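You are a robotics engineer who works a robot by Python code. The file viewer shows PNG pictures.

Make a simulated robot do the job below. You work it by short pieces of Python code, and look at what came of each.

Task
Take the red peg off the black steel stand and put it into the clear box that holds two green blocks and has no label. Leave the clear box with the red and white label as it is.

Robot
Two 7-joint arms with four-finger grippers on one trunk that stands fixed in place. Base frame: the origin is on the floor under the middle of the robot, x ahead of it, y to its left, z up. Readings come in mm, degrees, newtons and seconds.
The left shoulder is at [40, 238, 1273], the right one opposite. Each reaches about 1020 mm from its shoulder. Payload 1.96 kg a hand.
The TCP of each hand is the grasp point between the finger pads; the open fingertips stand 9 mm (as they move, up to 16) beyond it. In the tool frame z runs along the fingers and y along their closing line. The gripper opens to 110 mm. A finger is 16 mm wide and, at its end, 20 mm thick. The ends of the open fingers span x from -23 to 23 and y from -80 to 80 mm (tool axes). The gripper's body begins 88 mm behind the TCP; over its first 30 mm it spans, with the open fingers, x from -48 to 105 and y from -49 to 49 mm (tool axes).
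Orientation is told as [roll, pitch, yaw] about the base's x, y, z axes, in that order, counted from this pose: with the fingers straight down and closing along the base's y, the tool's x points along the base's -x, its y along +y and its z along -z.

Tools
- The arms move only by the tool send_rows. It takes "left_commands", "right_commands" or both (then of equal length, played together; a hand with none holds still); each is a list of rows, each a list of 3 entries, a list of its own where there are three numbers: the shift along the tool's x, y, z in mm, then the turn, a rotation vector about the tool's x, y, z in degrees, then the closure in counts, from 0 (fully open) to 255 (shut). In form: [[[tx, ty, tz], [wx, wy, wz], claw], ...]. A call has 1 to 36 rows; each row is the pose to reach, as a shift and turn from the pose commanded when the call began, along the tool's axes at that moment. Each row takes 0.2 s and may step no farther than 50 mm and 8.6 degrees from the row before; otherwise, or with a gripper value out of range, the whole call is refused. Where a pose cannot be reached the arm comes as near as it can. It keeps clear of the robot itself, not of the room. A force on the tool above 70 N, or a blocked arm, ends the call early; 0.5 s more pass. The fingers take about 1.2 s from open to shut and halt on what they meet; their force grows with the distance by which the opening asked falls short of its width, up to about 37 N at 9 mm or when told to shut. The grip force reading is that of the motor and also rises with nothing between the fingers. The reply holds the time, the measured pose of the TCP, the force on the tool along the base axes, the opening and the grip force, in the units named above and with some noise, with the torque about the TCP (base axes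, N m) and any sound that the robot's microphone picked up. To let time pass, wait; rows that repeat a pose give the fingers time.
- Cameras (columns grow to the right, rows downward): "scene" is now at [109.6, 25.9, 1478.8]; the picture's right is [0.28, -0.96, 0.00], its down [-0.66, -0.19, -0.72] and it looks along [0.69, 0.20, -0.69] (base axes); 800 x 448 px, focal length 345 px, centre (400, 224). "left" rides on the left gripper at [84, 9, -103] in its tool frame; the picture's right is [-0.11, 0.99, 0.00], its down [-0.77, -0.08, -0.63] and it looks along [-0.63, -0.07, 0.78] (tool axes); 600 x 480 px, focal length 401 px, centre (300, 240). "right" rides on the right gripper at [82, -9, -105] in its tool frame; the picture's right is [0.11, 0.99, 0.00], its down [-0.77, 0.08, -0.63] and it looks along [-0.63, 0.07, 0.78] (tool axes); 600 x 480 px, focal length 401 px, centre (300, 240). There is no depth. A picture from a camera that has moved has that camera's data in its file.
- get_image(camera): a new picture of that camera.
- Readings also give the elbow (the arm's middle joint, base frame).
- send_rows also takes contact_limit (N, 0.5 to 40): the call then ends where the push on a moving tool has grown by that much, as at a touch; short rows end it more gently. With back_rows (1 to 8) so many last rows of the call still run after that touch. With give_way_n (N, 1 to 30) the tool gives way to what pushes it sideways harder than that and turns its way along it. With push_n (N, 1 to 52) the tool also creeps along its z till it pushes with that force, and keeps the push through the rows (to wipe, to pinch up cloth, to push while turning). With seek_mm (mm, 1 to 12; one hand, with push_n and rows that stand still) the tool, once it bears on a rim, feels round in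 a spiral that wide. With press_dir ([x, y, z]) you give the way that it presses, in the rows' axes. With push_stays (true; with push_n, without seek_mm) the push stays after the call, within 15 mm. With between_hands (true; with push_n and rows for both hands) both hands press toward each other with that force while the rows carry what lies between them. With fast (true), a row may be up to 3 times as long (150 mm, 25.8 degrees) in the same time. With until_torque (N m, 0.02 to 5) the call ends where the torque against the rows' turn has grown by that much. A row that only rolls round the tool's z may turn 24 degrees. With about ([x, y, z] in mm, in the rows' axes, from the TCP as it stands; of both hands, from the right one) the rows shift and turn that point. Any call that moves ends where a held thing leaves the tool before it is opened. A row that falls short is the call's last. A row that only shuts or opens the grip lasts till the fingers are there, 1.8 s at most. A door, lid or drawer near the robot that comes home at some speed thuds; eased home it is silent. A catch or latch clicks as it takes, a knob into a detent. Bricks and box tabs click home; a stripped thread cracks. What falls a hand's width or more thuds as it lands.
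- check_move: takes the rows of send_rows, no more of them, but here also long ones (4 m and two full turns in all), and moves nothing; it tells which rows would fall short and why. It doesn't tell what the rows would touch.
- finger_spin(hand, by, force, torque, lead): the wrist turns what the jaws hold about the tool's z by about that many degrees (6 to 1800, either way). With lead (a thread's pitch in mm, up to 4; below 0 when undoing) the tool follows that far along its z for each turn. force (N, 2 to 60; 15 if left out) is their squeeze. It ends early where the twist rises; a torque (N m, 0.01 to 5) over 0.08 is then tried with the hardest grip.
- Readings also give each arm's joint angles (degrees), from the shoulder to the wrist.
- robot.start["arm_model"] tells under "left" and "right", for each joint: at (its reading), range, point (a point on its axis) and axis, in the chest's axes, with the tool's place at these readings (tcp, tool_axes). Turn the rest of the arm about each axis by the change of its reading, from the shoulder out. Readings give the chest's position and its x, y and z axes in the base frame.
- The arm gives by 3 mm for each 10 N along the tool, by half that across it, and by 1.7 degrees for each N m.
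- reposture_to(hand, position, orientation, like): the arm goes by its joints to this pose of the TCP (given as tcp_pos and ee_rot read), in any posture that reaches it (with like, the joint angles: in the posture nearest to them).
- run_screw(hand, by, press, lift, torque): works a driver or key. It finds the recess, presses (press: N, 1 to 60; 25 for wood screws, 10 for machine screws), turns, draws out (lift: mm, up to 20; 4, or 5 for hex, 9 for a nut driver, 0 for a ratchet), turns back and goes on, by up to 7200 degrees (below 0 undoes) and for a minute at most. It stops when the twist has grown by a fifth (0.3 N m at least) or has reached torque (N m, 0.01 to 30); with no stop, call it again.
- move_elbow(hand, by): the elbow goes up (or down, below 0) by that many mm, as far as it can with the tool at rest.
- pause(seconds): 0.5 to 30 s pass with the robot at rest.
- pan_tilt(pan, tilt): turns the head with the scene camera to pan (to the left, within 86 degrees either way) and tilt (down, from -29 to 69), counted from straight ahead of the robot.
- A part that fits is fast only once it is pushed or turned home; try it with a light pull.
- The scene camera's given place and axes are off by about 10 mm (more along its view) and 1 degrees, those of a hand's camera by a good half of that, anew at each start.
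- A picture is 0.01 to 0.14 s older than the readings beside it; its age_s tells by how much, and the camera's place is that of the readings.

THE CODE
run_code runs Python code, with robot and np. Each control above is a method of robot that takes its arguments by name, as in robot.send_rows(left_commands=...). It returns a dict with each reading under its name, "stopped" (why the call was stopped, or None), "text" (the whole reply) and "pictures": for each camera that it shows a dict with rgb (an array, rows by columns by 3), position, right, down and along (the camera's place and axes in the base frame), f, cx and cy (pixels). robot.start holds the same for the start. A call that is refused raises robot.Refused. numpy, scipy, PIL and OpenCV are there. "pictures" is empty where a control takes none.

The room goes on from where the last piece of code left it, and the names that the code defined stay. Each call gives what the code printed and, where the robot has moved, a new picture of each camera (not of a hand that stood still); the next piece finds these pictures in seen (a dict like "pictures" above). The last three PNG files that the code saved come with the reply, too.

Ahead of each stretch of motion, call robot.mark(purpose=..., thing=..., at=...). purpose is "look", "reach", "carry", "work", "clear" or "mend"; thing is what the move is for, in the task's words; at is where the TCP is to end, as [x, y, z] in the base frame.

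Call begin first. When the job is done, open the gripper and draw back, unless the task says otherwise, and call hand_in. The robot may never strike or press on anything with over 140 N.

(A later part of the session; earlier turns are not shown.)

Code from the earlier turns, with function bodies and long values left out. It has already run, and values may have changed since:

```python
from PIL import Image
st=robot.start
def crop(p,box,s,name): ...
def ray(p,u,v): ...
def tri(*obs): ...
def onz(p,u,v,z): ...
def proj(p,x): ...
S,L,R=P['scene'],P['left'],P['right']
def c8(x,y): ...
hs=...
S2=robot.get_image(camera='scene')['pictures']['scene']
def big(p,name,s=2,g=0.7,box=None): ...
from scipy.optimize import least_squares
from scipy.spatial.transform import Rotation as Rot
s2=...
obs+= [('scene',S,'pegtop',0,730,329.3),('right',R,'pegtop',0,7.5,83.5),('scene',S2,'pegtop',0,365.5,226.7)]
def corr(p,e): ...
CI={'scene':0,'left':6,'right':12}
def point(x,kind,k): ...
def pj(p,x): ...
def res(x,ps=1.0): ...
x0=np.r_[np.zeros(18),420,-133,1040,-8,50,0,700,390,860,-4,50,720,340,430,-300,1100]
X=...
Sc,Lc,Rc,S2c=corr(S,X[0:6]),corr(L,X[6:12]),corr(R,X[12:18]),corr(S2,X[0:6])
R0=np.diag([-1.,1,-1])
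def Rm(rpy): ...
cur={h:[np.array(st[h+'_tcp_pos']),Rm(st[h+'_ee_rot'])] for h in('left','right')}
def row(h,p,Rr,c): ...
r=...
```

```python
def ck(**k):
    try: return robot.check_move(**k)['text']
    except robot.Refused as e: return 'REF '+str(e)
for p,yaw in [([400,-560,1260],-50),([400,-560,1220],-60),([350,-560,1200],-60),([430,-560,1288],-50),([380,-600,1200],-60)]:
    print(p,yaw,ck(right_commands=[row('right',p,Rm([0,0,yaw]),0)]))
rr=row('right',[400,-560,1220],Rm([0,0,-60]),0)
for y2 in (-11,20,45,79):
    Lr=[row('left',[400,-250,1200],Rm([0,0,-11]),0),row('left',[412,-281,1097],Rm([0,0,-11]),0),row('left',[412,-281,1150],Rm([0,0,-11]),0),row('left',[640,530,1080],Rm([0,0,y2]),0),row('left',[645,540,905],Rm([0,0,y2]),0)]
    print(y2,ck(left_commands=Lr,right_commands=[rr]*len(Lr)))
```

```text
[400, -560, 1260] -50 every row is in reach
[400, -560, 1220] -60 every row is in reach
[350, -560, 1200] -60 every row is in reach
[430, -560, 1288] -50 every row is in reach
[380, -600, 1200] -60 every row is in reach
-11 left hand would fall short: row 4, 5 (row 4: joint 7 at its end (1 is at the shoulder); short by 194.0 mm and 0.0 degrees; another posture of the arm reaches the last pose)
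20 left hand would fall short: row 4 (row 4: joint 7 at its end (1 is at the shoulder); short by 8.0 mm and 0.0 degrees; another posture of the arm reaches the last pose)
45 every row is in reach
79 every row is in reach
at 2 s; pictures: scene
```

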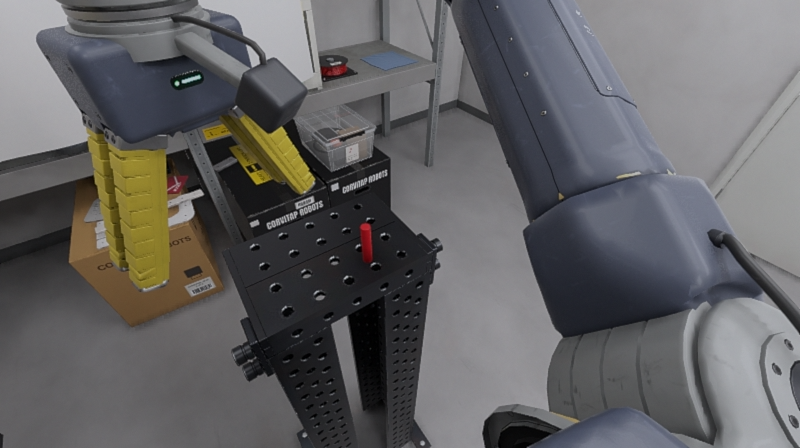

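```python
AM=st['arm_model'];CH=np.array(st['chest position'])
def fk(h,q):
    m=AM[h];Rr=np.eye(3);t=np.zeros(3);pts=[]
    for i in range(7):
        a=np.array(m['axis'][i]);a=a/np.linalg.norm(a);p=np.array(m['point'][i])
        pts.append(Rr@p+t+CH)
        Ri=Rot.from_rotvec(a*np.radians(q[i]-m['at'][i])).as_matrix()
        t=Rr@(p-Ri@p)+t;Rr=Rr@Ri
    return Rr@np.array(m['tcp'])+t+CH,Rr@np.array(m['tool_axes']).T,np.array(pts)
def ik(h,p,Rr,q0,ez=None):
    def f(q):
        a,b,pts=fk(h,q)
        o=np.r_[a-p,5*Rot.from_matrix(b@Rr.T).as_rotvec(degrees=True),0.02*(q-q0)]
        return o if ez is None else np.r_[o,0.2*(pts[3][2]-ez)]
    return least_squares(f,q0).x
q=np.array(AM['left']['at'])
for p in ([650,520,1030],[650,520,905]):
  for ez in (1100,1150,1200,1250,1300,1350,1400):
    qq=ik('left',np.array(p),Rm([0,0,-11]),q,ez);print(p,qq.round(0),fk('left',qq)[2][3].round(0))
for ez in (1300,1350,1400,1450):
    qq=ik('left',np.array([412,-281,1100]),Rm([0,0,-11]),q,ez);print(qq.round(0),fk('left',qq)[2][3].round(0))
for y1,y2 in ((-11,-11),(-11,0),(-11,10),(12,169)):
    Lr=[row('left',[400,-250,1200],Rm([0,0,y1]),0),row('left',[412,-281,1097],Rm([0,0,y1]),0),row('left',[412,-281,1150],Rm([0,0,y1]),0),row('left',[550,100,1150],Rm([0,0,(y1+y2)/2]),0),row('left',[650,500,1040],Rm([0,0,y2]),0),row('left',[650,520,905],Rm([0,0,y2]),0)]
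    print(y2,ck(left_commands=Lr,right_commands=[rr]*len(Lr)))
```

```text
[650, 520, 1030] [  56.   41.  -21.   74. -215.  173. -269.] [ 339.  521. 1107.]
[650, 520, 1030] [  62.   49.  -40.   74. -173.  143. -236.] [ 324.  557. 1151.]
[650, 520, 1030] [  72.   54.  -60.   74. -149.  126. -220.] [ 315.  579. 1201.]
[650, 520, 1030] [  84.   56.  -83.   74. -130.  112. -211.] [ 312.  589. 1250.]
[650, 520, 1030] [  98.   56. -106.   74. -114.   99. -205.] [ 314.  587. 1300.]
[650, 520, 1030] [ 109.   52. -128.   74.  -97.   86. -202.] [ 322.  573. 1350.]
[650, 520, 1030] [ 118.   46. -149.   74.  -78.   74. -202.] [ 336.  544. 1399.]
[650, 520, 905] [  53.   47.  -41.   69. -161.  121. -223.] [ 308.  548. 1101.]
[650, 520, 905] [  63.   52.  -63.   69. -141.  108. -212.] [ 309.  570. 1150.]
[650, 520, 905] [  75.   54.  -86.   69. -124.   95. -204.] [ 317.  578. 1200.]
[650, 520, 905] [  88.   53. -110.   69. -107.   82. -199.] [ 330.  574. 1250.]
[650, 520, 905] [  99.   49. -133.   70.  -88.   69. -198.] [ 350.  555. 1300.]
[650, 520, 905] [ 108.   40. -158.   70.  -62.   55. -202.] [ 381.  512. 1349.]
[650, 520, 905] [ 110.   25. -186.   70.  -17.   45. -224.] [ 426.  428. 1381.]
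[  93.  -19.  -85.   82. -126.  116. -128.] [ 446.   61. 1300.]
[ 101.  -19.  -93.   82. -111.  103. -123.] [ 440.   62. 1350.]
[ 109.  -20. -101.   82.  -96.   91. -120.] [ 425.   56. 1400.]
[ 118.  -22. -110.   82.  -79.   78. -121.] [ 397.   42. 1450.]
-11 left hand would fall short: row 5, 6 (row 5: joint 7 at its end (1 is at the shoulder); short by 180.0 mm and 0.0 degrees; another posture of the arm reaches the last pose)
0 left hand would fall short: row 5, 6 (row 5: joint 7 at its end (1 is at the shoulder); short by 115.0 mm and 1.0 degrees; another posture of the arm reaches the last pose)
10 left hand would fall short: row 5, 6 (row 5: joint 7 at its end (1 is at the shoulder); short by 41.0 mm and 1.0 degrees; another posture of the arm reaches the last pose)
169 every row is in reach
at 2 s; pictures: scene
```

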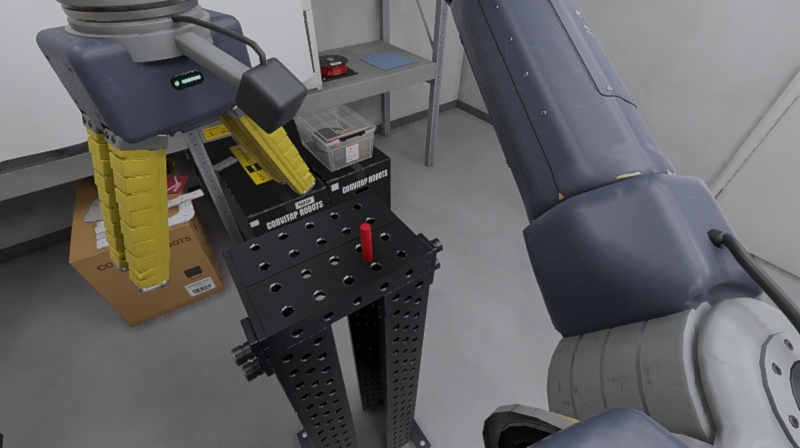

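```python
from scipy.spatial.transform import Slerp
from scipy.interpolate import CubicSpline
claw={'left':0,'right':0}
def upd(r):
    for h in('left','right'):
        if h+'_tcp_pos' in r: cur[h]=[np.array(r[h+'_tcp_pos']),Rm(r[h+'_ee_rot'])]
def ease(n): 
    t=np.arange(1,n+1)/n;return t*t*(3-2*t)
def bez(ps,s):
    ps=[np.array(p,float) for p in ps]
    while len(ps)>1: ps=[a*(1-s)+b*s for a,b in zip(ps,ps[1:])]
    return ps[0]
def path(h,ps,Rr,c,n):
    p0,Q=cur[h];sl=Slerp([0,1],Rot.from_matrix([Q,Rr]))
    ss=np.linspace(0,1,400);pts=np.array([bez([p0]+list(ps),s) for s in ss]);d=np.r_[0,np.cumsum(np.linalg.norm(np.diff(pts,axis=0),axis=1))]
    return [row(h,bez([p0]+list(ps),np.interp(s*d[-1],d,ss)),sl(s).as_matrix(),round(claw[h]+(c-claw[h])*s)) for s in ease(n)]
Lr=path('left',[[405,-200,1280],[412,-281,1165]],Rm([0,0,12.5]),100,20)
Rr_=path('right',[[420,-350,1288],[400,-580,1230]],Rm([0,0,-55]),0,20)
t=ck(left_commands=Lr,right_commands=Rr_);print(t)
if t=='every row is in reach':
    robot.mark(purpose="reach",thing="red peg",at=[412,-281,1165])
    r=robot.send_rows(left_commands=Lr,right_commands=Rr_);upd(r);claw['left']=100;print(r['text'])
```

```text
every row is in reach
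t: 6.3
left_tcp_pos: [412.1, -280.4, 1164.0]
left_ee_rot: [0.0, -0.3, 12.3]
left_contact_force: [-0.1, 0.8, 0.3]
left_wrist_torque: [0.02, 0.02, -0.03]
left_grip_width: 67.4
left_gripper_force: 2.4
left_joint angles: [103.0, -19.1, -84.9, 79.8, -115.9, 114.1, -105.5]
left_elbow: [435.2, 63.9, 1366.7]
right_tcp_pos: [399.9, -581.2, 1230.9]
right_ee_rot: [0.3, -0.1, -54.7]
right_contact_force: [0.0, -0.8, 0.2]
right_wrist_torque: [0.01, 0.01, -0.02]
right_grip_width: 109.9
right_gripper_force: 0.1
right_joint angles: [132.5, 84.6, -106.5, 106.3, -140.2, 149.7, -163.4]
right_elbow: [98.3, -674.5, 1316.2]
left joints allow a turn about the tool's z of: [70.0, -300.0]
right joints allow a turn about the tool's z of: [340.0, -10.0]
chest position: [0.4, 0.1, 1272.5]
chest axes: [[1.0, 0.0, 0.0], [0.0, 1.0, -0.0001], [0.0, 0.0001, 1.0]]
head pan, tilt: [-42.1, 42.0]
at 6 s; pictures: scene, right, left
```

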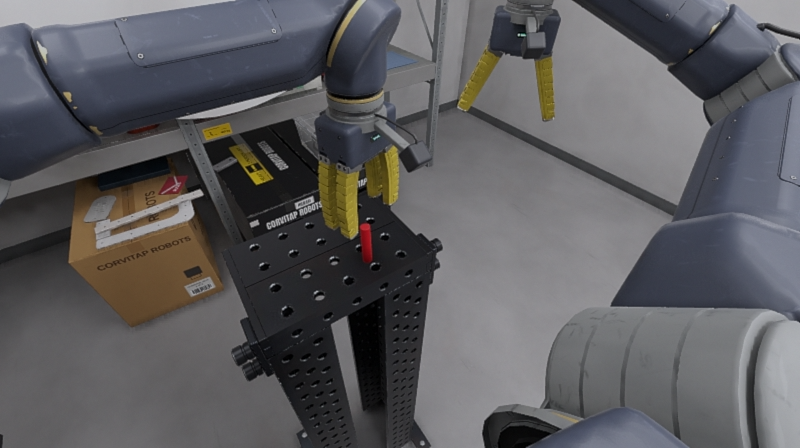

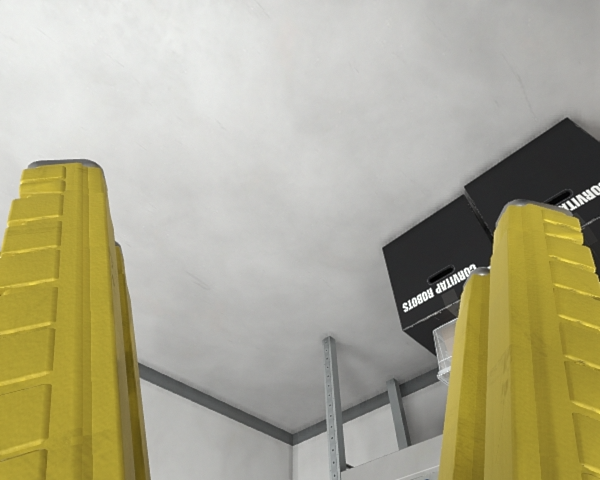

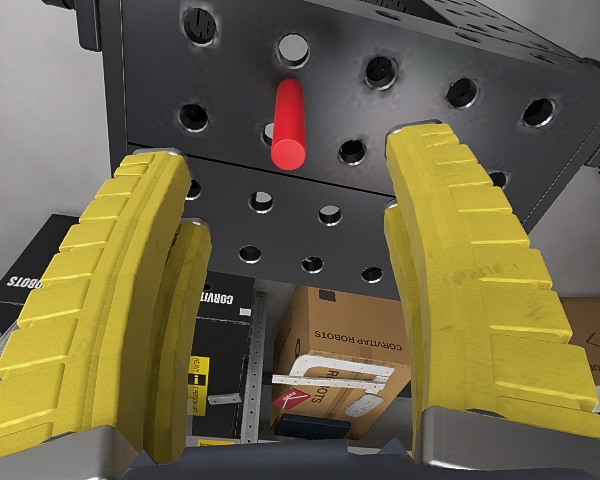

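```python
L2=seen['left'];S3=seen['scene']
for k,(x,y) in {(0,4):(199,26),(0,3):(293,50),(0,2):(380,73),(0,1):(461,94),(0,0):(538,113),(1,4):(193,118),(1,2):(351.5,153),(2,3):(261,202.5),(2,2):(329.5,215.5),(3,3):(249.5,254.5),(3,2):(312,265),(3,1):(371.5,275)}.items(): obs.append(('left',L2,'stand',k,x,y))
obs+=[('left',L2,'pegtop',0,288.5,154),('left',L2,'pegbase',0,290,91),('scene',S2,'pegbase',0,367.7,259.5),('right',R,'pegbase',0,59,52.5)]
f=least_squares(res,X,args=(0.3,));X=f.x
print(f.cost,X[:18].reshape(3,6),X[18:24],X[24:31],X[31:],sep='\n')
print('sd',np.sqrt(np.diag(np.linalg.inv(f.jac.T@f.jac)))[18:])
L2c=corr(L2,X[6:12])
im=L2['rgb'].astype(int);m=(im[...,0]>150)&(im[...,1]<110)
for v in (91,120,154): print(v,np.where(m[v,250:330])[0][[0,-1]]+250)
print('depth',(X[31:34]-L2c['position'])@L2c['along'])
big(L2,'a.png',4,1,(110,60,480,300))
big(S3,'b.png',8,0.8,(300,130,430,280))
big(S2,'c.png',5,0.8,(70,100,200,310))
```

```text
36.248654101008015
[[-2.59 -1.31  5.13 -1.08  0.05 -1.03]
 [ 3.93  6.84 -3.88 -0.76  0.36  0.23]
 [-0.74 -5.24  7.79  0.07  0.21  0.24]]
[ 408.77 -131.12 1043.8    -7.09   50.      1.36]
[706.59 399.37 843.99  -4.33  50.03 725.91 348.61]
[ 412.11 -279.61 1118.43]
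sd [1.12 1.14 3.25 0.17 0.18 0.3  2.65 2.85 4.4  0.18 0.24 3.03 2.95 1.26 1.43 3.19]
91 [280 295]
120 [274 302]
154 [271 305]
depth 172.78556147170843
at 6 s; pictures: a.png, b.png, c.png
```

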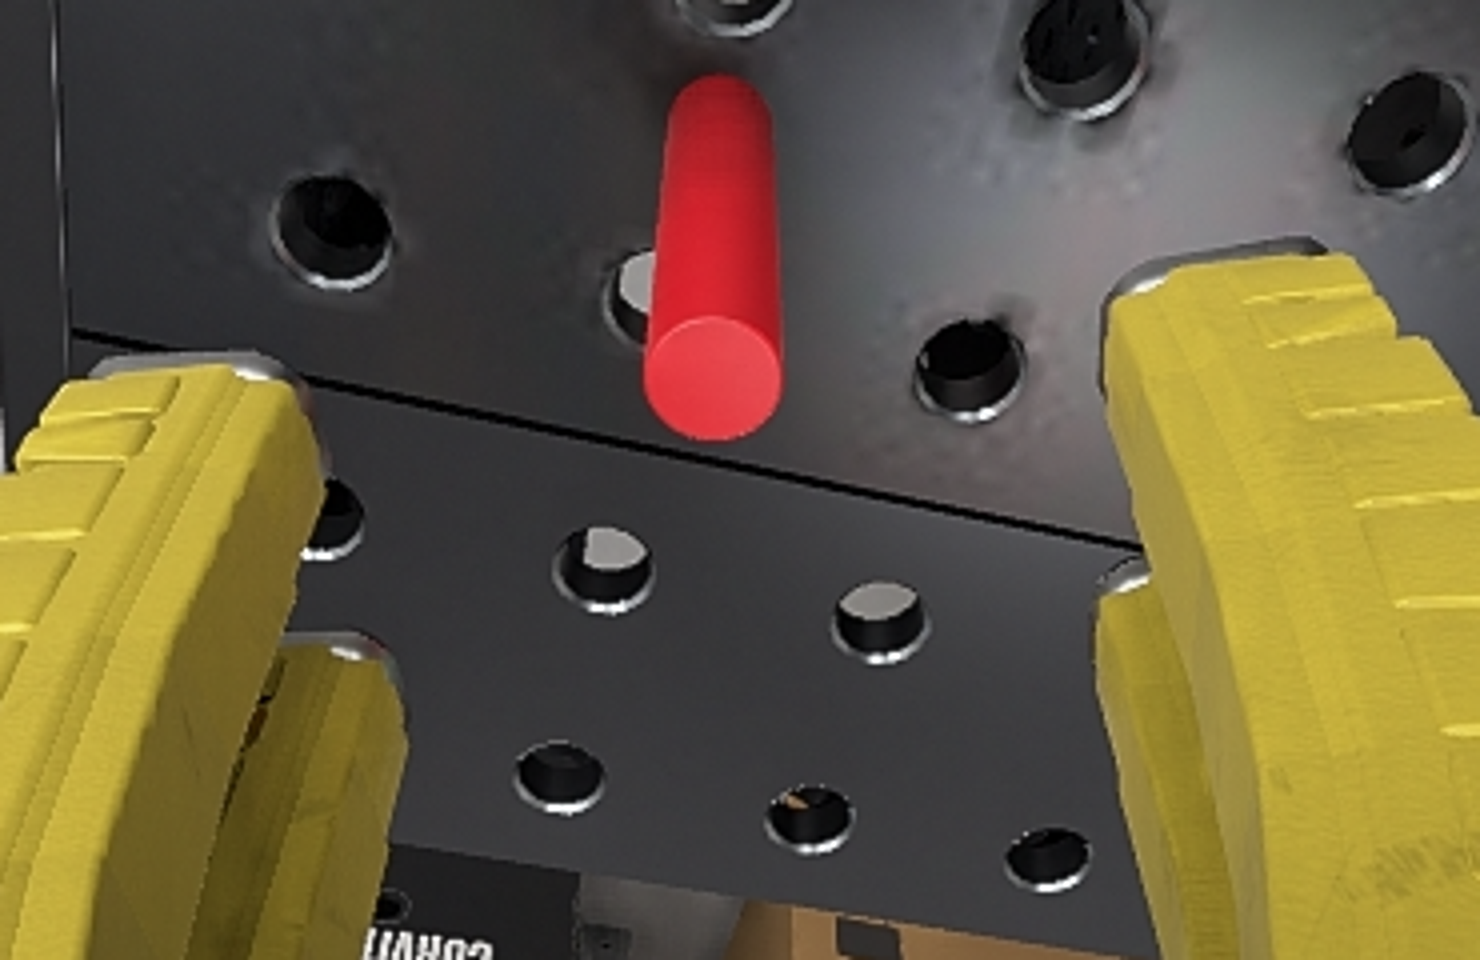

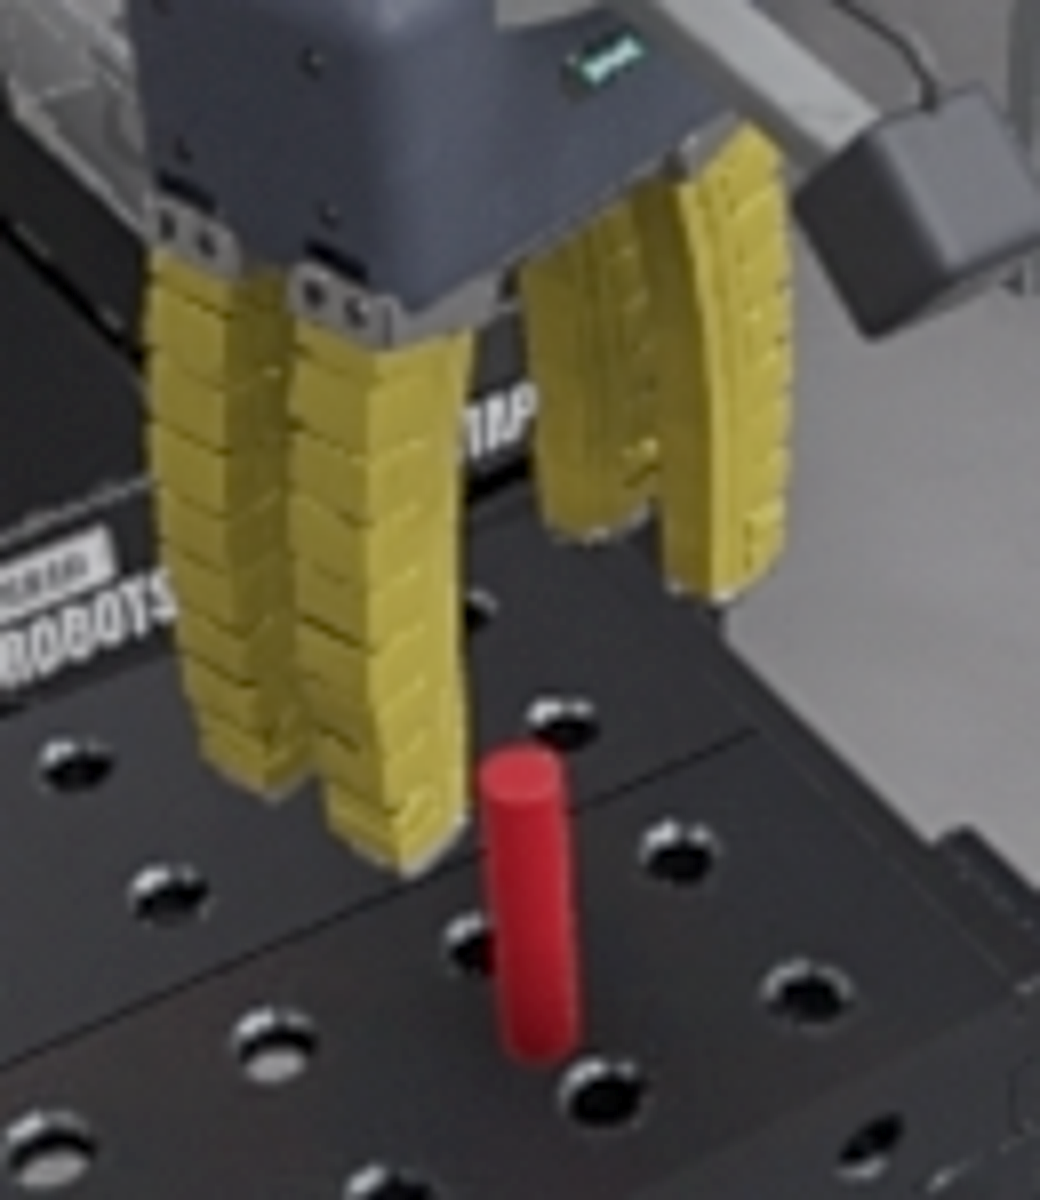

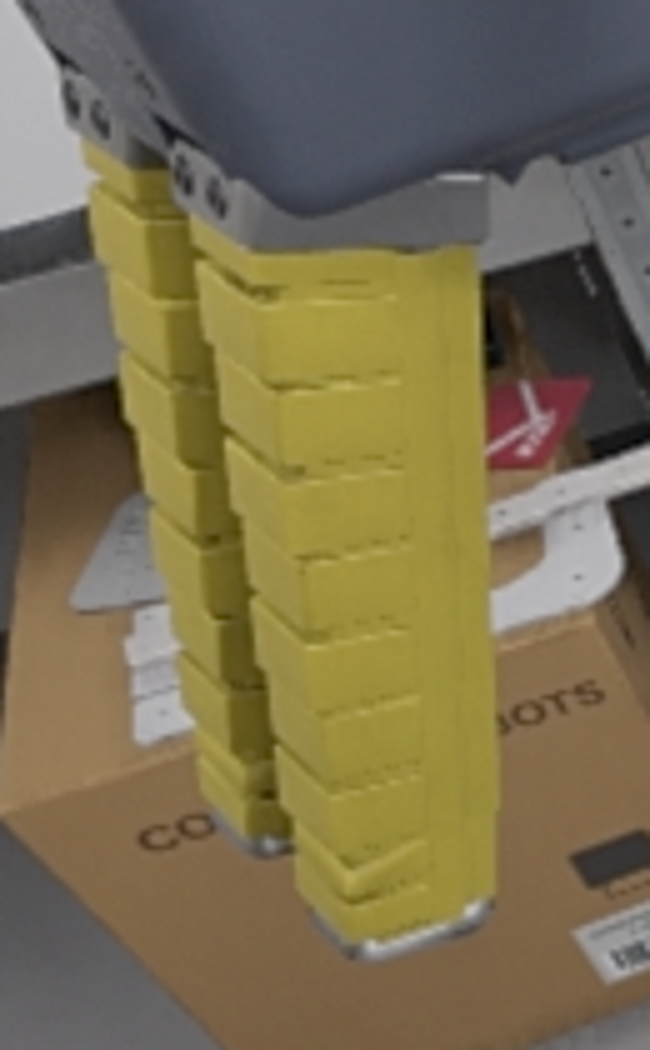

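```python
peg=X[31:34].copy()
Rg=Rm([0,0,12.5])
g=np.array([peg[0],peg[1],1107])-15*Rg[:,0];print(g)
p0,Q=cur['left']
for x in (23,7,-7,-23):
    print(x,[pj(L2c,p0+Q@np.array([x,y,14])).round(0) for y in (-35,35)])
robot.mark(purpose="reach",thing="red peg",at=list(map(float,g)))
Lr=path('left',[[g[0],g[1],1145],g],Rg,150,7)
r=robot.send_rows(left_commands=Lr);upd(r);claw['left']=150;print(r['text'])
```

```text
[ 426.76 -276.36 1107.  ]
23 [array([174., 147.]), array([382., 126.])]
7 [array([187., 187.]), array([381., 169.])]
-7 [array([198., 218.]), array([380., 201.])]
-23 [array([208., 249.]), array([379., 234.])]
t: 8.3
left_tcp_pos: [426.3, -275.5, 1106.6]
left_ee_rot: [0.1, 0.0, 12.9]
left_contact_force: [-0.1, 0.1, -0.5]
left_wrist_torque: [0.01, -0.01, -0.01]
left_grip_width: 45.3
left_gripper_force: 3.1
left_joint angles: [97.9, -18.3, -88.8, 80.4, -117.6, 109.5, -103.6]
left_elbow: [449.7, 67.1, 1330.0]
right_tcp_pos: [399.9, -581.2, 1230.8]
right_ee_rot: [0.2, -0.1, -54.7]
right_contact_force: [0.0, -0.2, -0.1]
right_wrist_torque: [0.0, 0.0, -0.03]
right_grip_width: 109.9
right_gripper_force: 0.1
right_joint angles: [132.4, 84.6, -106.4, 106.3, -140.2, 149.7, -163.4]
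right_elbow: [96.1, -675.2, 1317.5]
left joints allow a turn about the tool's z of: [70.0, -300.0]
chest position: [0.4, 0.0, 1272.5]
chest axes: [[1.0, 0.0, 0.0], [0.0, 1.0, 0.0], [0.0, 0.0, 1.0]]
head pan, tilt: [-42.1, 42.0]
at 8 s; pictures: scene, left
```

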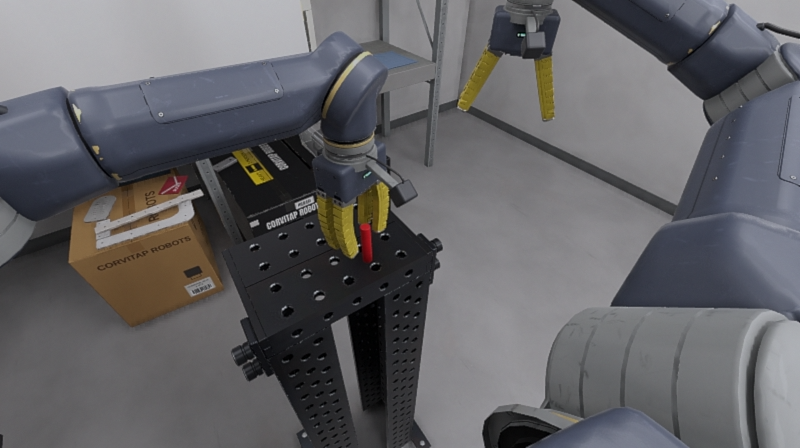

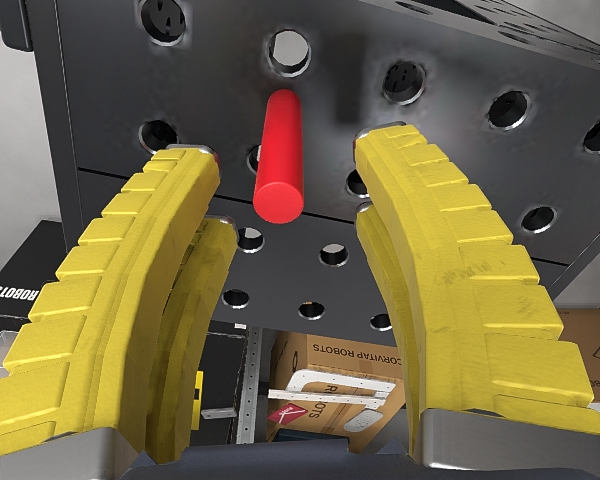

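```python
L3=seen['left'];S4=seen['scene']
obs+=[('left',L3,'pegtop',0,278.5,202.5)]
for k,(x,y) in {(0,3):(289.5,53),(0,2):(403.5,82),(0,1):(508,109),(1,1):(448,203),(1,0):(538.5,219),(2,2):(333,255.5),(3,3):(236,298.5),(3,2):(311.5,310.5)}.items():
    if k!=(1,1): obs.append(('left',L3,'stand',k,x,y))
f=least_squares(res,X,args=(0.3,));X=f.x
print(f.cost,X[:18].reshape(3,6),X[18:24],X[24:31],X[31:],sep='\n')
L3c=corr(L3,X[6:12]);S4c=corr(S4,X[0:6]);p0,Q=cur['left']
print('peg top in tool',Q.T@(X[31:34]-p0))
from PIL import ImageDraw
def over(p,pc,box,s,pts,name):
    im=Image.fromarray(p['rgb']).crop(box);im=im.resize((im.width*s,im.height*s),Image.BICUBIC);d=ImageDraw.Draw(im)
    for x,c in pts:
        u,v=(pj(pc,x)-box[:2])*s;d.ellipse([u-3,v-3,u+3,v+3],fill=c)
    im.save(name)
pts=[(p0+Q@np.array([x,y,z]),c) for x in (23,7,-7,-23) for y in (-22.6,22.6) for z,c in ((0,'cyan'),(10,'magenta'))]
pts+=[(np.array([X[31],X[32],p0[2]-z]),c) for z,c in ((0,'cyan'),(10,'magenta'))]
over(L3,L3c,(140,70,440,280),4,pts,'a.png');over(S4,S4c,(310,180,410,280),10,pts,'b.png')
```

```text
61.15764161382842
[[-2.5  -1.55  6.21 -1.15 -0.08 -1.11]
 [ 0.57  7.78  0.31 -0.57  0.9   0.35]
 [-1.71 -4.33  9.91  0.2   0.37  0.15]]
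[ 410.83 -130.9  1040.84   -6.93   50.19    1.05]
[709.68 404.23 838.47  -4.19  50.34 728.45 352.98]
[ 415.02 -280.43 1115.54]
peg top in tool [12.1  -2.27 -8.95]
at 8 s; pictures: a.png, b.png
```

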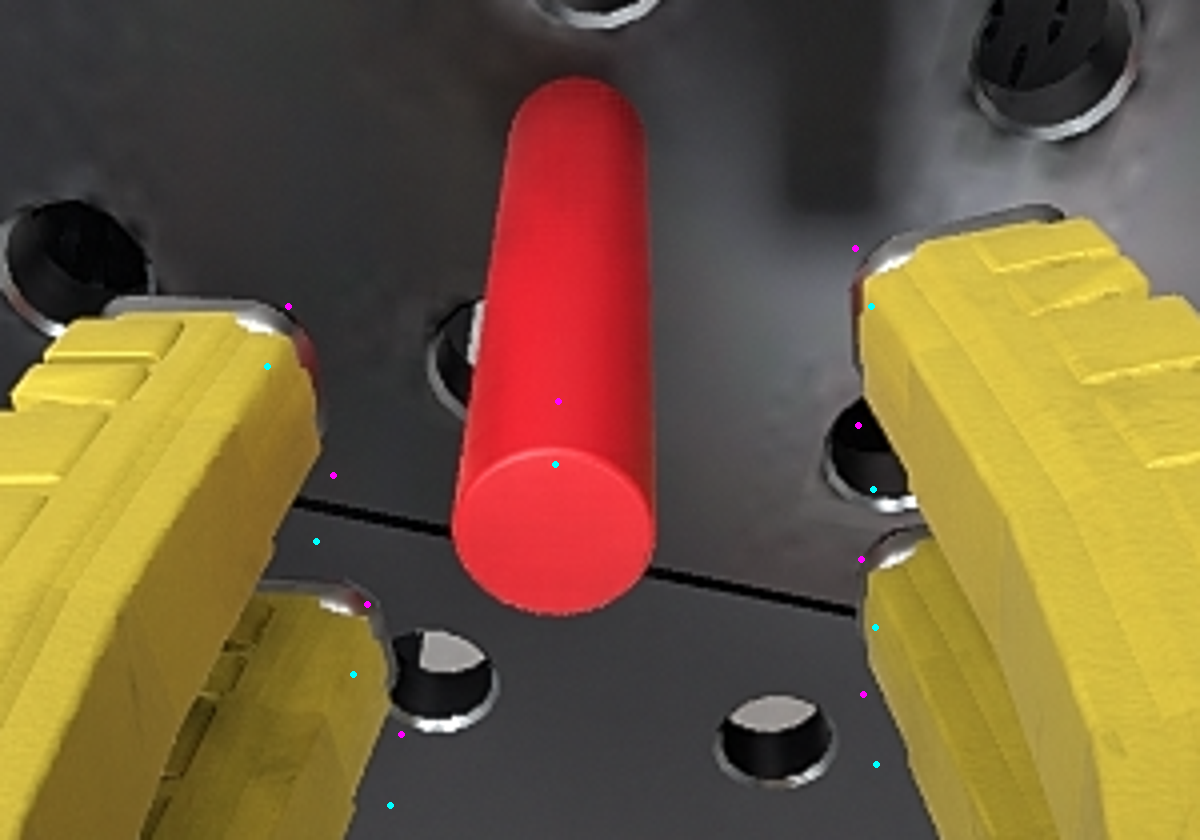

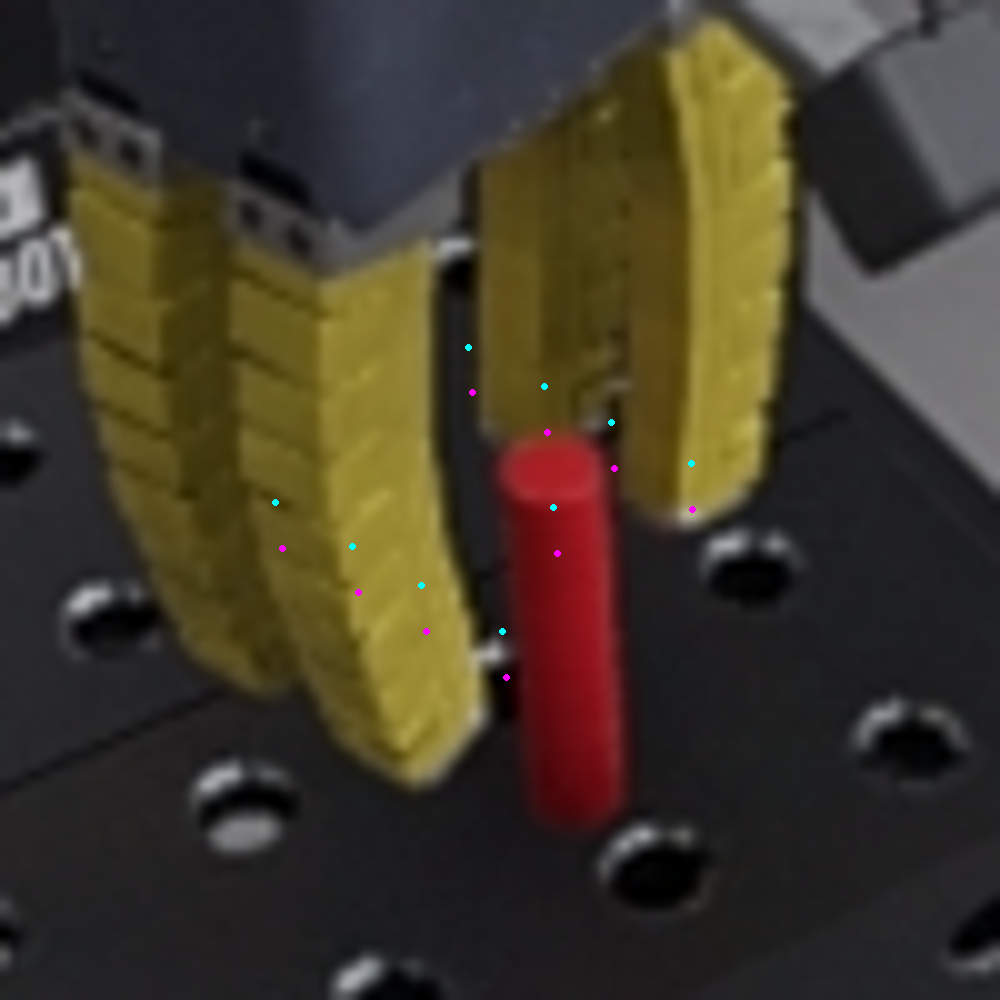

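```python
d=[-2.7,-2.2,5.0]
robot.mark(purpose="reach",thing="red peg",at=list(map(float,p0+Q@np.array(d))))
z3=[0,0,0]
r=robot.send_rows(left_commands=[[[-1.5,-1.2,2.5],z3,165],[d,z3,182],[d,z3,200],[d,z3,218],[d,z3,245]]);upd(r);claw['left']=245
def show(r): print(r['stopped'],'\n'.join(l for l in r['text'].split('\n') if not l.startswith(('right','chest'))))
show(r)
```

```text
None t: 10.4
left_tcp_pos: [430.3, -277.4, 1102.8]
left_ee_rot: [0.1, 0.1, 12.7]
left_contact_force: [0.9, 0.0, 2.8]
left_mean force: [-0.01, 0.04, 0.92]
left_wrist_torque: [0.0, 0.01, 0.02]
left_grip_width: 12.7
left_gripper_force: 28.5
left_joint angles: [97.7, -18.4, -89.2, 79.6, -117.5, 109.2, -104.4]
left_elbow: [445.6, 69.5, 1329.4]
left joints allow a turn about the tool's z of: [70.0, -300.0]
head pan, tilt: [-42.1, 42.0]
at 10 s; pictures: scene, left
```

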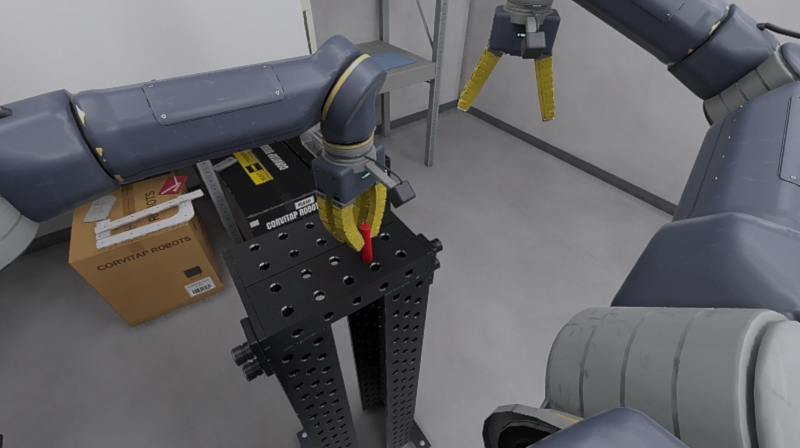

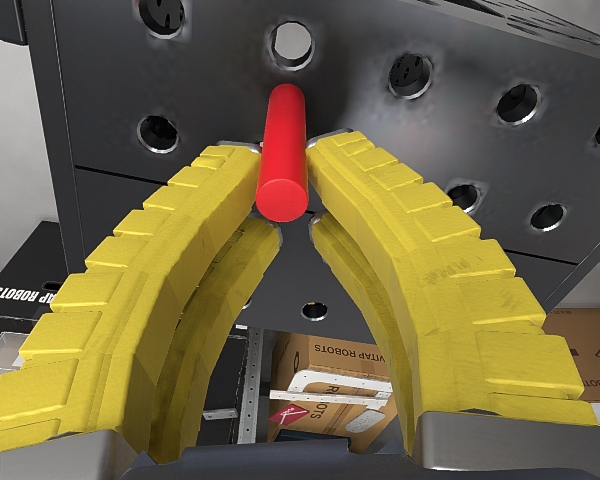

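```python
L4=seen['left'];grasp=[cur['left'][0].copy(),cur['left'][1].copy()]
robot.mark(purpose="look",thing="clear box with two green blocks",at=list(map(float,cur['left'][0])))
r=robot.pan_tilt(pan=38,tilt=36);upd(r)
S5=robot.get_image(camera='scene')['pictures']['scene'];big(S5,'a.png')
```

```text
at 12 s; pictures: scene, a.png
```

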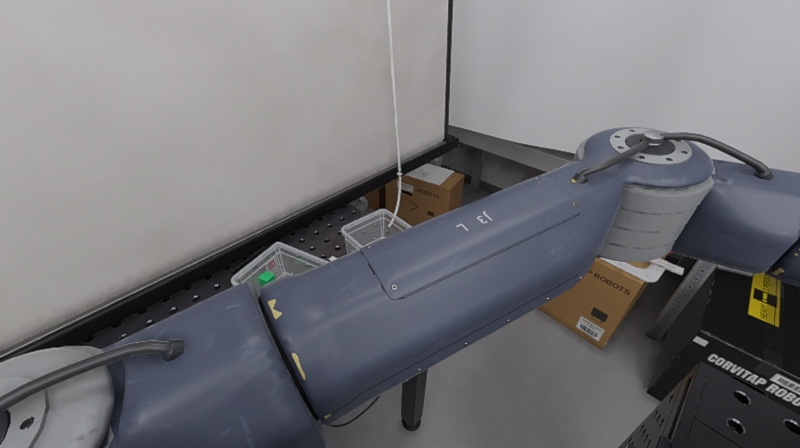

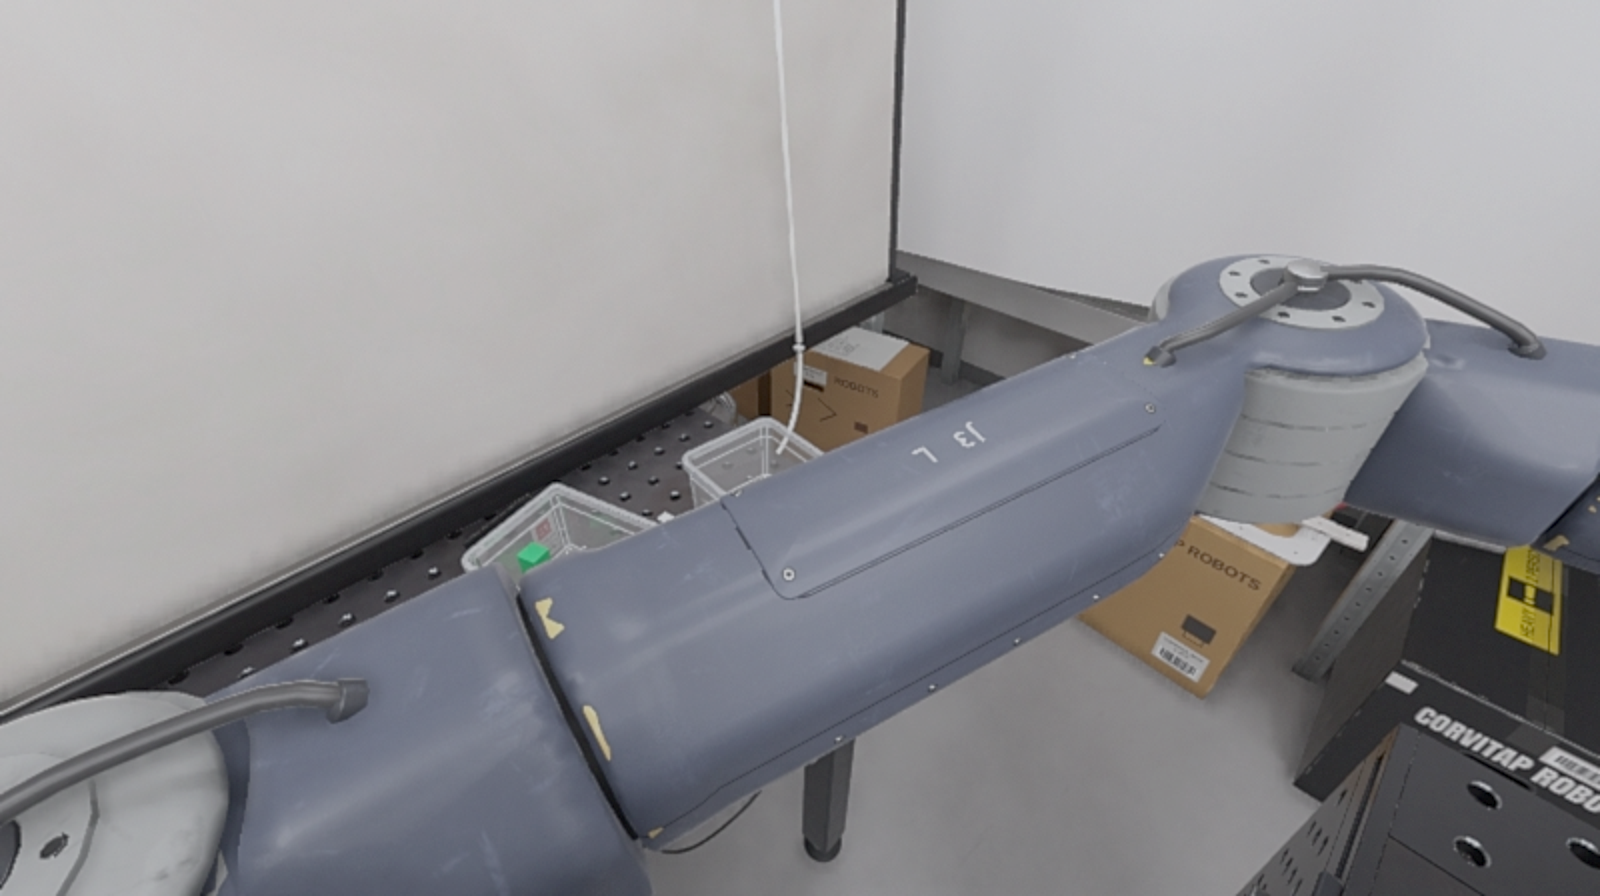

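```python
Sc,S5c=corr(S,X[0:6]),corr(S5,X[0:6])
print(Sc['position'],S5c['position'])
print('knot',tri((Sc,265,131),(S5c,399.5,173.5)),'end',tri((Sc,270.4,190.3),(S5c,390,226.5)),'rim farL',tri((Sc,*c8(450,95)),(S5c,383,208.5)))
Rp=Rm([0,0,169]);p0,Q=cur['left']
Lr=path('left',[p0+[0,0,90],p0+[20,20,110],[640,150,1130],[650,500,1130],[650,505,1050]],Rp,245,34)
for x in Lr: print((p0+Q@np.array(x[0])).round(0),np.round(x[1]))
print(ck(left_commands=Lr))
```

```text
[ 114.25   29.85 1475.64] [ 101.85   67.02 1489.42]
knot (array([984.6, 764.3, 872.2]), [0.3, 0.3]) end (array([843.3, 692.3, 743.8]), [1.1, 1.1]) rim farL (array([809.9, 693.4, 840. ]), [0.4, 0.4])
[ 430. -277. 1105.] [ 0.  0. -0.]
[ 430. -277. 1112.] [ 0.  0. -2.]
[ 431. -277. 1122.] [ 0.  0. -3.]
[ 432. -274. 1136.] [ 0.  0. -6.]
[ 437. -265. 1151.] [ 0.  0. -9.]
[ 445. -249. 1162.] [  0.   0. -13.]
[ 455. -228. 1169.] [  0.   0. -17.]
[ 465. -204. 1173.] [  0.   0. -22.]
[ 476. -177. 1174.] [  0.   0. -27.]
[ 488. -148. 1174.] [  0.   0. -33.]
[ 500. -117. 1173.] [  0.   0. -38.]
[ 512.  -84. 1171.] [  0.   0. -45.]
[ 524.  -50. 1168.] [  0.   0. -51.]
[ 536.  -15. 1165.] [  0.   0. -58.]
[ 547.   21. 1161.] [  0.   0. -64.]
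[ 559.   58. 1157.] [  0.   0. -71.]
[ 570.   95. 1153.] [  0.   0. -78.]
[ 580.  132. 1148.] [  0.   0. -85.]
[ 590.  169. 1143.] [  0.   0. -92.]
[ 599.  206. 1138.] [  0.   0. -99.]
[ 608.  242. 1133.] [   0.    0. -105.]
[ 615.  277. 1128.] [   0.    0. -112.]
[ 623.  311. 1123.] [   0.    0. -118.]
[ 629.  343. 1117.] [   0.    0. -124.]
[ 634.  373. 1111.] [   0.    0. -129.]
[ 639.  401. 1105.] [   0.    0. -134.]
[ 642.  427. 1099.] [   0.    0. -139.]
[ 645.  450. 1092.] [   0.    0. -143.]
[ 647.  470. 1084.] [   0.    0. -147.]
[ 649.  485. 1076.] [   0.    0. -150.]
[ 650.  497. 1067.] [   0.    0. -153.]
[ 650.  503. 1058.] [   0.    0. -155.]
[ 650.  505. 1052.] [   0.    0. -156.]
[ 650.  505. 1050.] [   0.    0. -156.]
every row is in reach
at 12 s; pictures: scene
```

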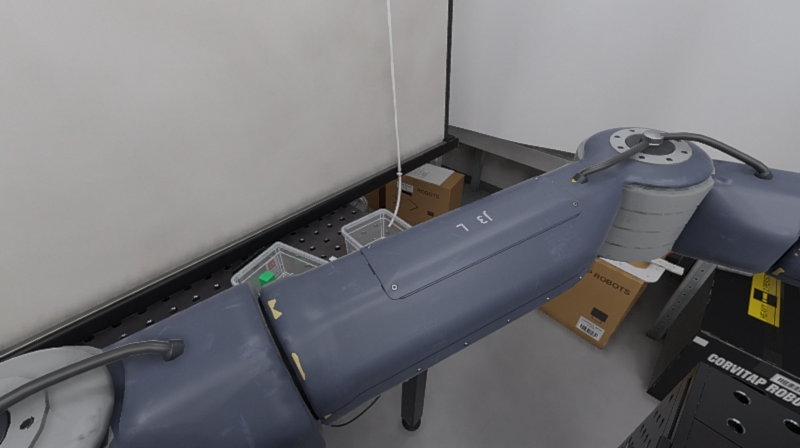

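```python
Lc=corr(L,X[6:12])
for z in (845,870,900,950):
    print(z,'S',onz(Sc,60,150+572/4,z),onz(Sc,60+620/4,150+100/4,z),'L',onz(Lc,370+838/4,1030/4,z),onz(Lc,599,930/4,z))
q=np.array(r['left_joint angles'])
for ez in (1200,1250,1300):
    qq=ik('left',np.array([650,505,1050]),Rp,np.array([84,56,-83,74,-130,112,-31.]),ez);print(qq.round(0),fk('left',qq)[2][3].round(0))
```

```text
845 S [303.6 836.  845. ] [753.6 796.  845. ] L [711.7 815.1 845. ] [646.3 816.3 845. ]
870 S [296.1 804.1 870. ] [728.2 765.6 870. ] L [691.9 788.5 870. ] [629.2 789.7 870. ]
900 S [287.1 765.7 900. ] [697.8 729.2 900. ] L [668.  756.6 900. ] [608.6 757.7 900. ]
950 S [272.1 701.8 950. ] [647.1 668.4 950. ] L [628.3 703.4 950. ] [574.4 704.4 950. ]
[  72.   53.  -57.   75. -154.  132.  -42.] [ 321.  574. 1200.]
[  84.   56.  -79.   75. -134.  117.  -31.] [ 316.  586. 1250.]
[  97.   56. -101.   75. -117.  104.  -24.] [ 315.  586. 1300.]
at 12 s; pictures: none, as the robot has not moved
```

```python
robot.mark(purpose="carry",thing="red peg",at=[650,505,1050])
r=robot.send_rows(left_commands=Lr);upd(r);show(r)
```

```text
None t: 19.6
left_tcp_pos: [651.5, 504.7, 1047.0]
left_ee_rot: [0.0, -0.1, 168.8]
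left_contact_force: [0.5, -0.3, -0.1]
left_wrist_torque: [0.01, 0.03, -0.02]
left_grip_width: 12.7
left_gripper_force: 23.0
left_joint angles: [84.9, 55.5, -80.9, 74.8, -132.4, 115.3, -30.6]
left_elbow: [317.9, 585.5, 1256.2]
left joints allow a turn about the tool's z of: [150.0, -220.0]
head pan, tilt: [38.0, 35.9]
at 20 s; pictures: scene, left
```

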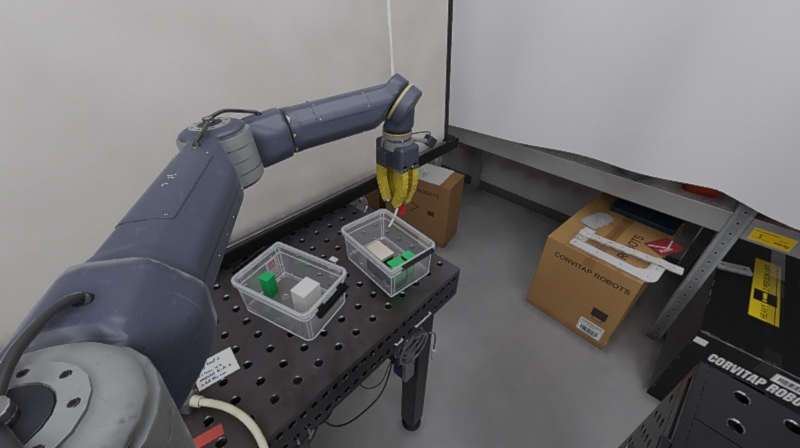

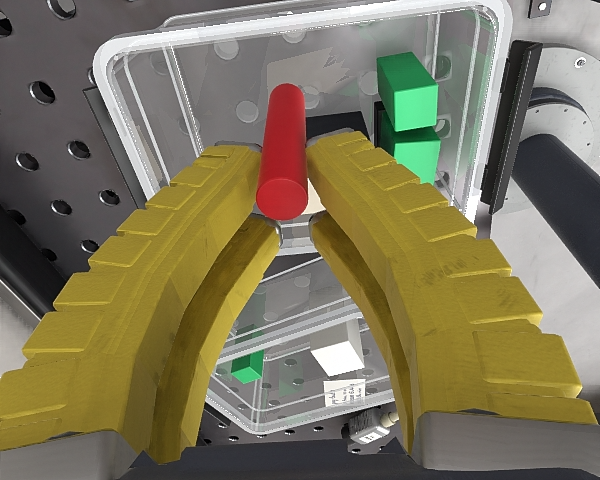

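```python
L5,S6=seen['left'],seen['scene']
big(L5,'a.png',3,1,(70,0,560,280));big(S6,'b.png',10,0.8,(330,185,450,305))
```

```text
at 20 s; pictures: a.png, b.png
```

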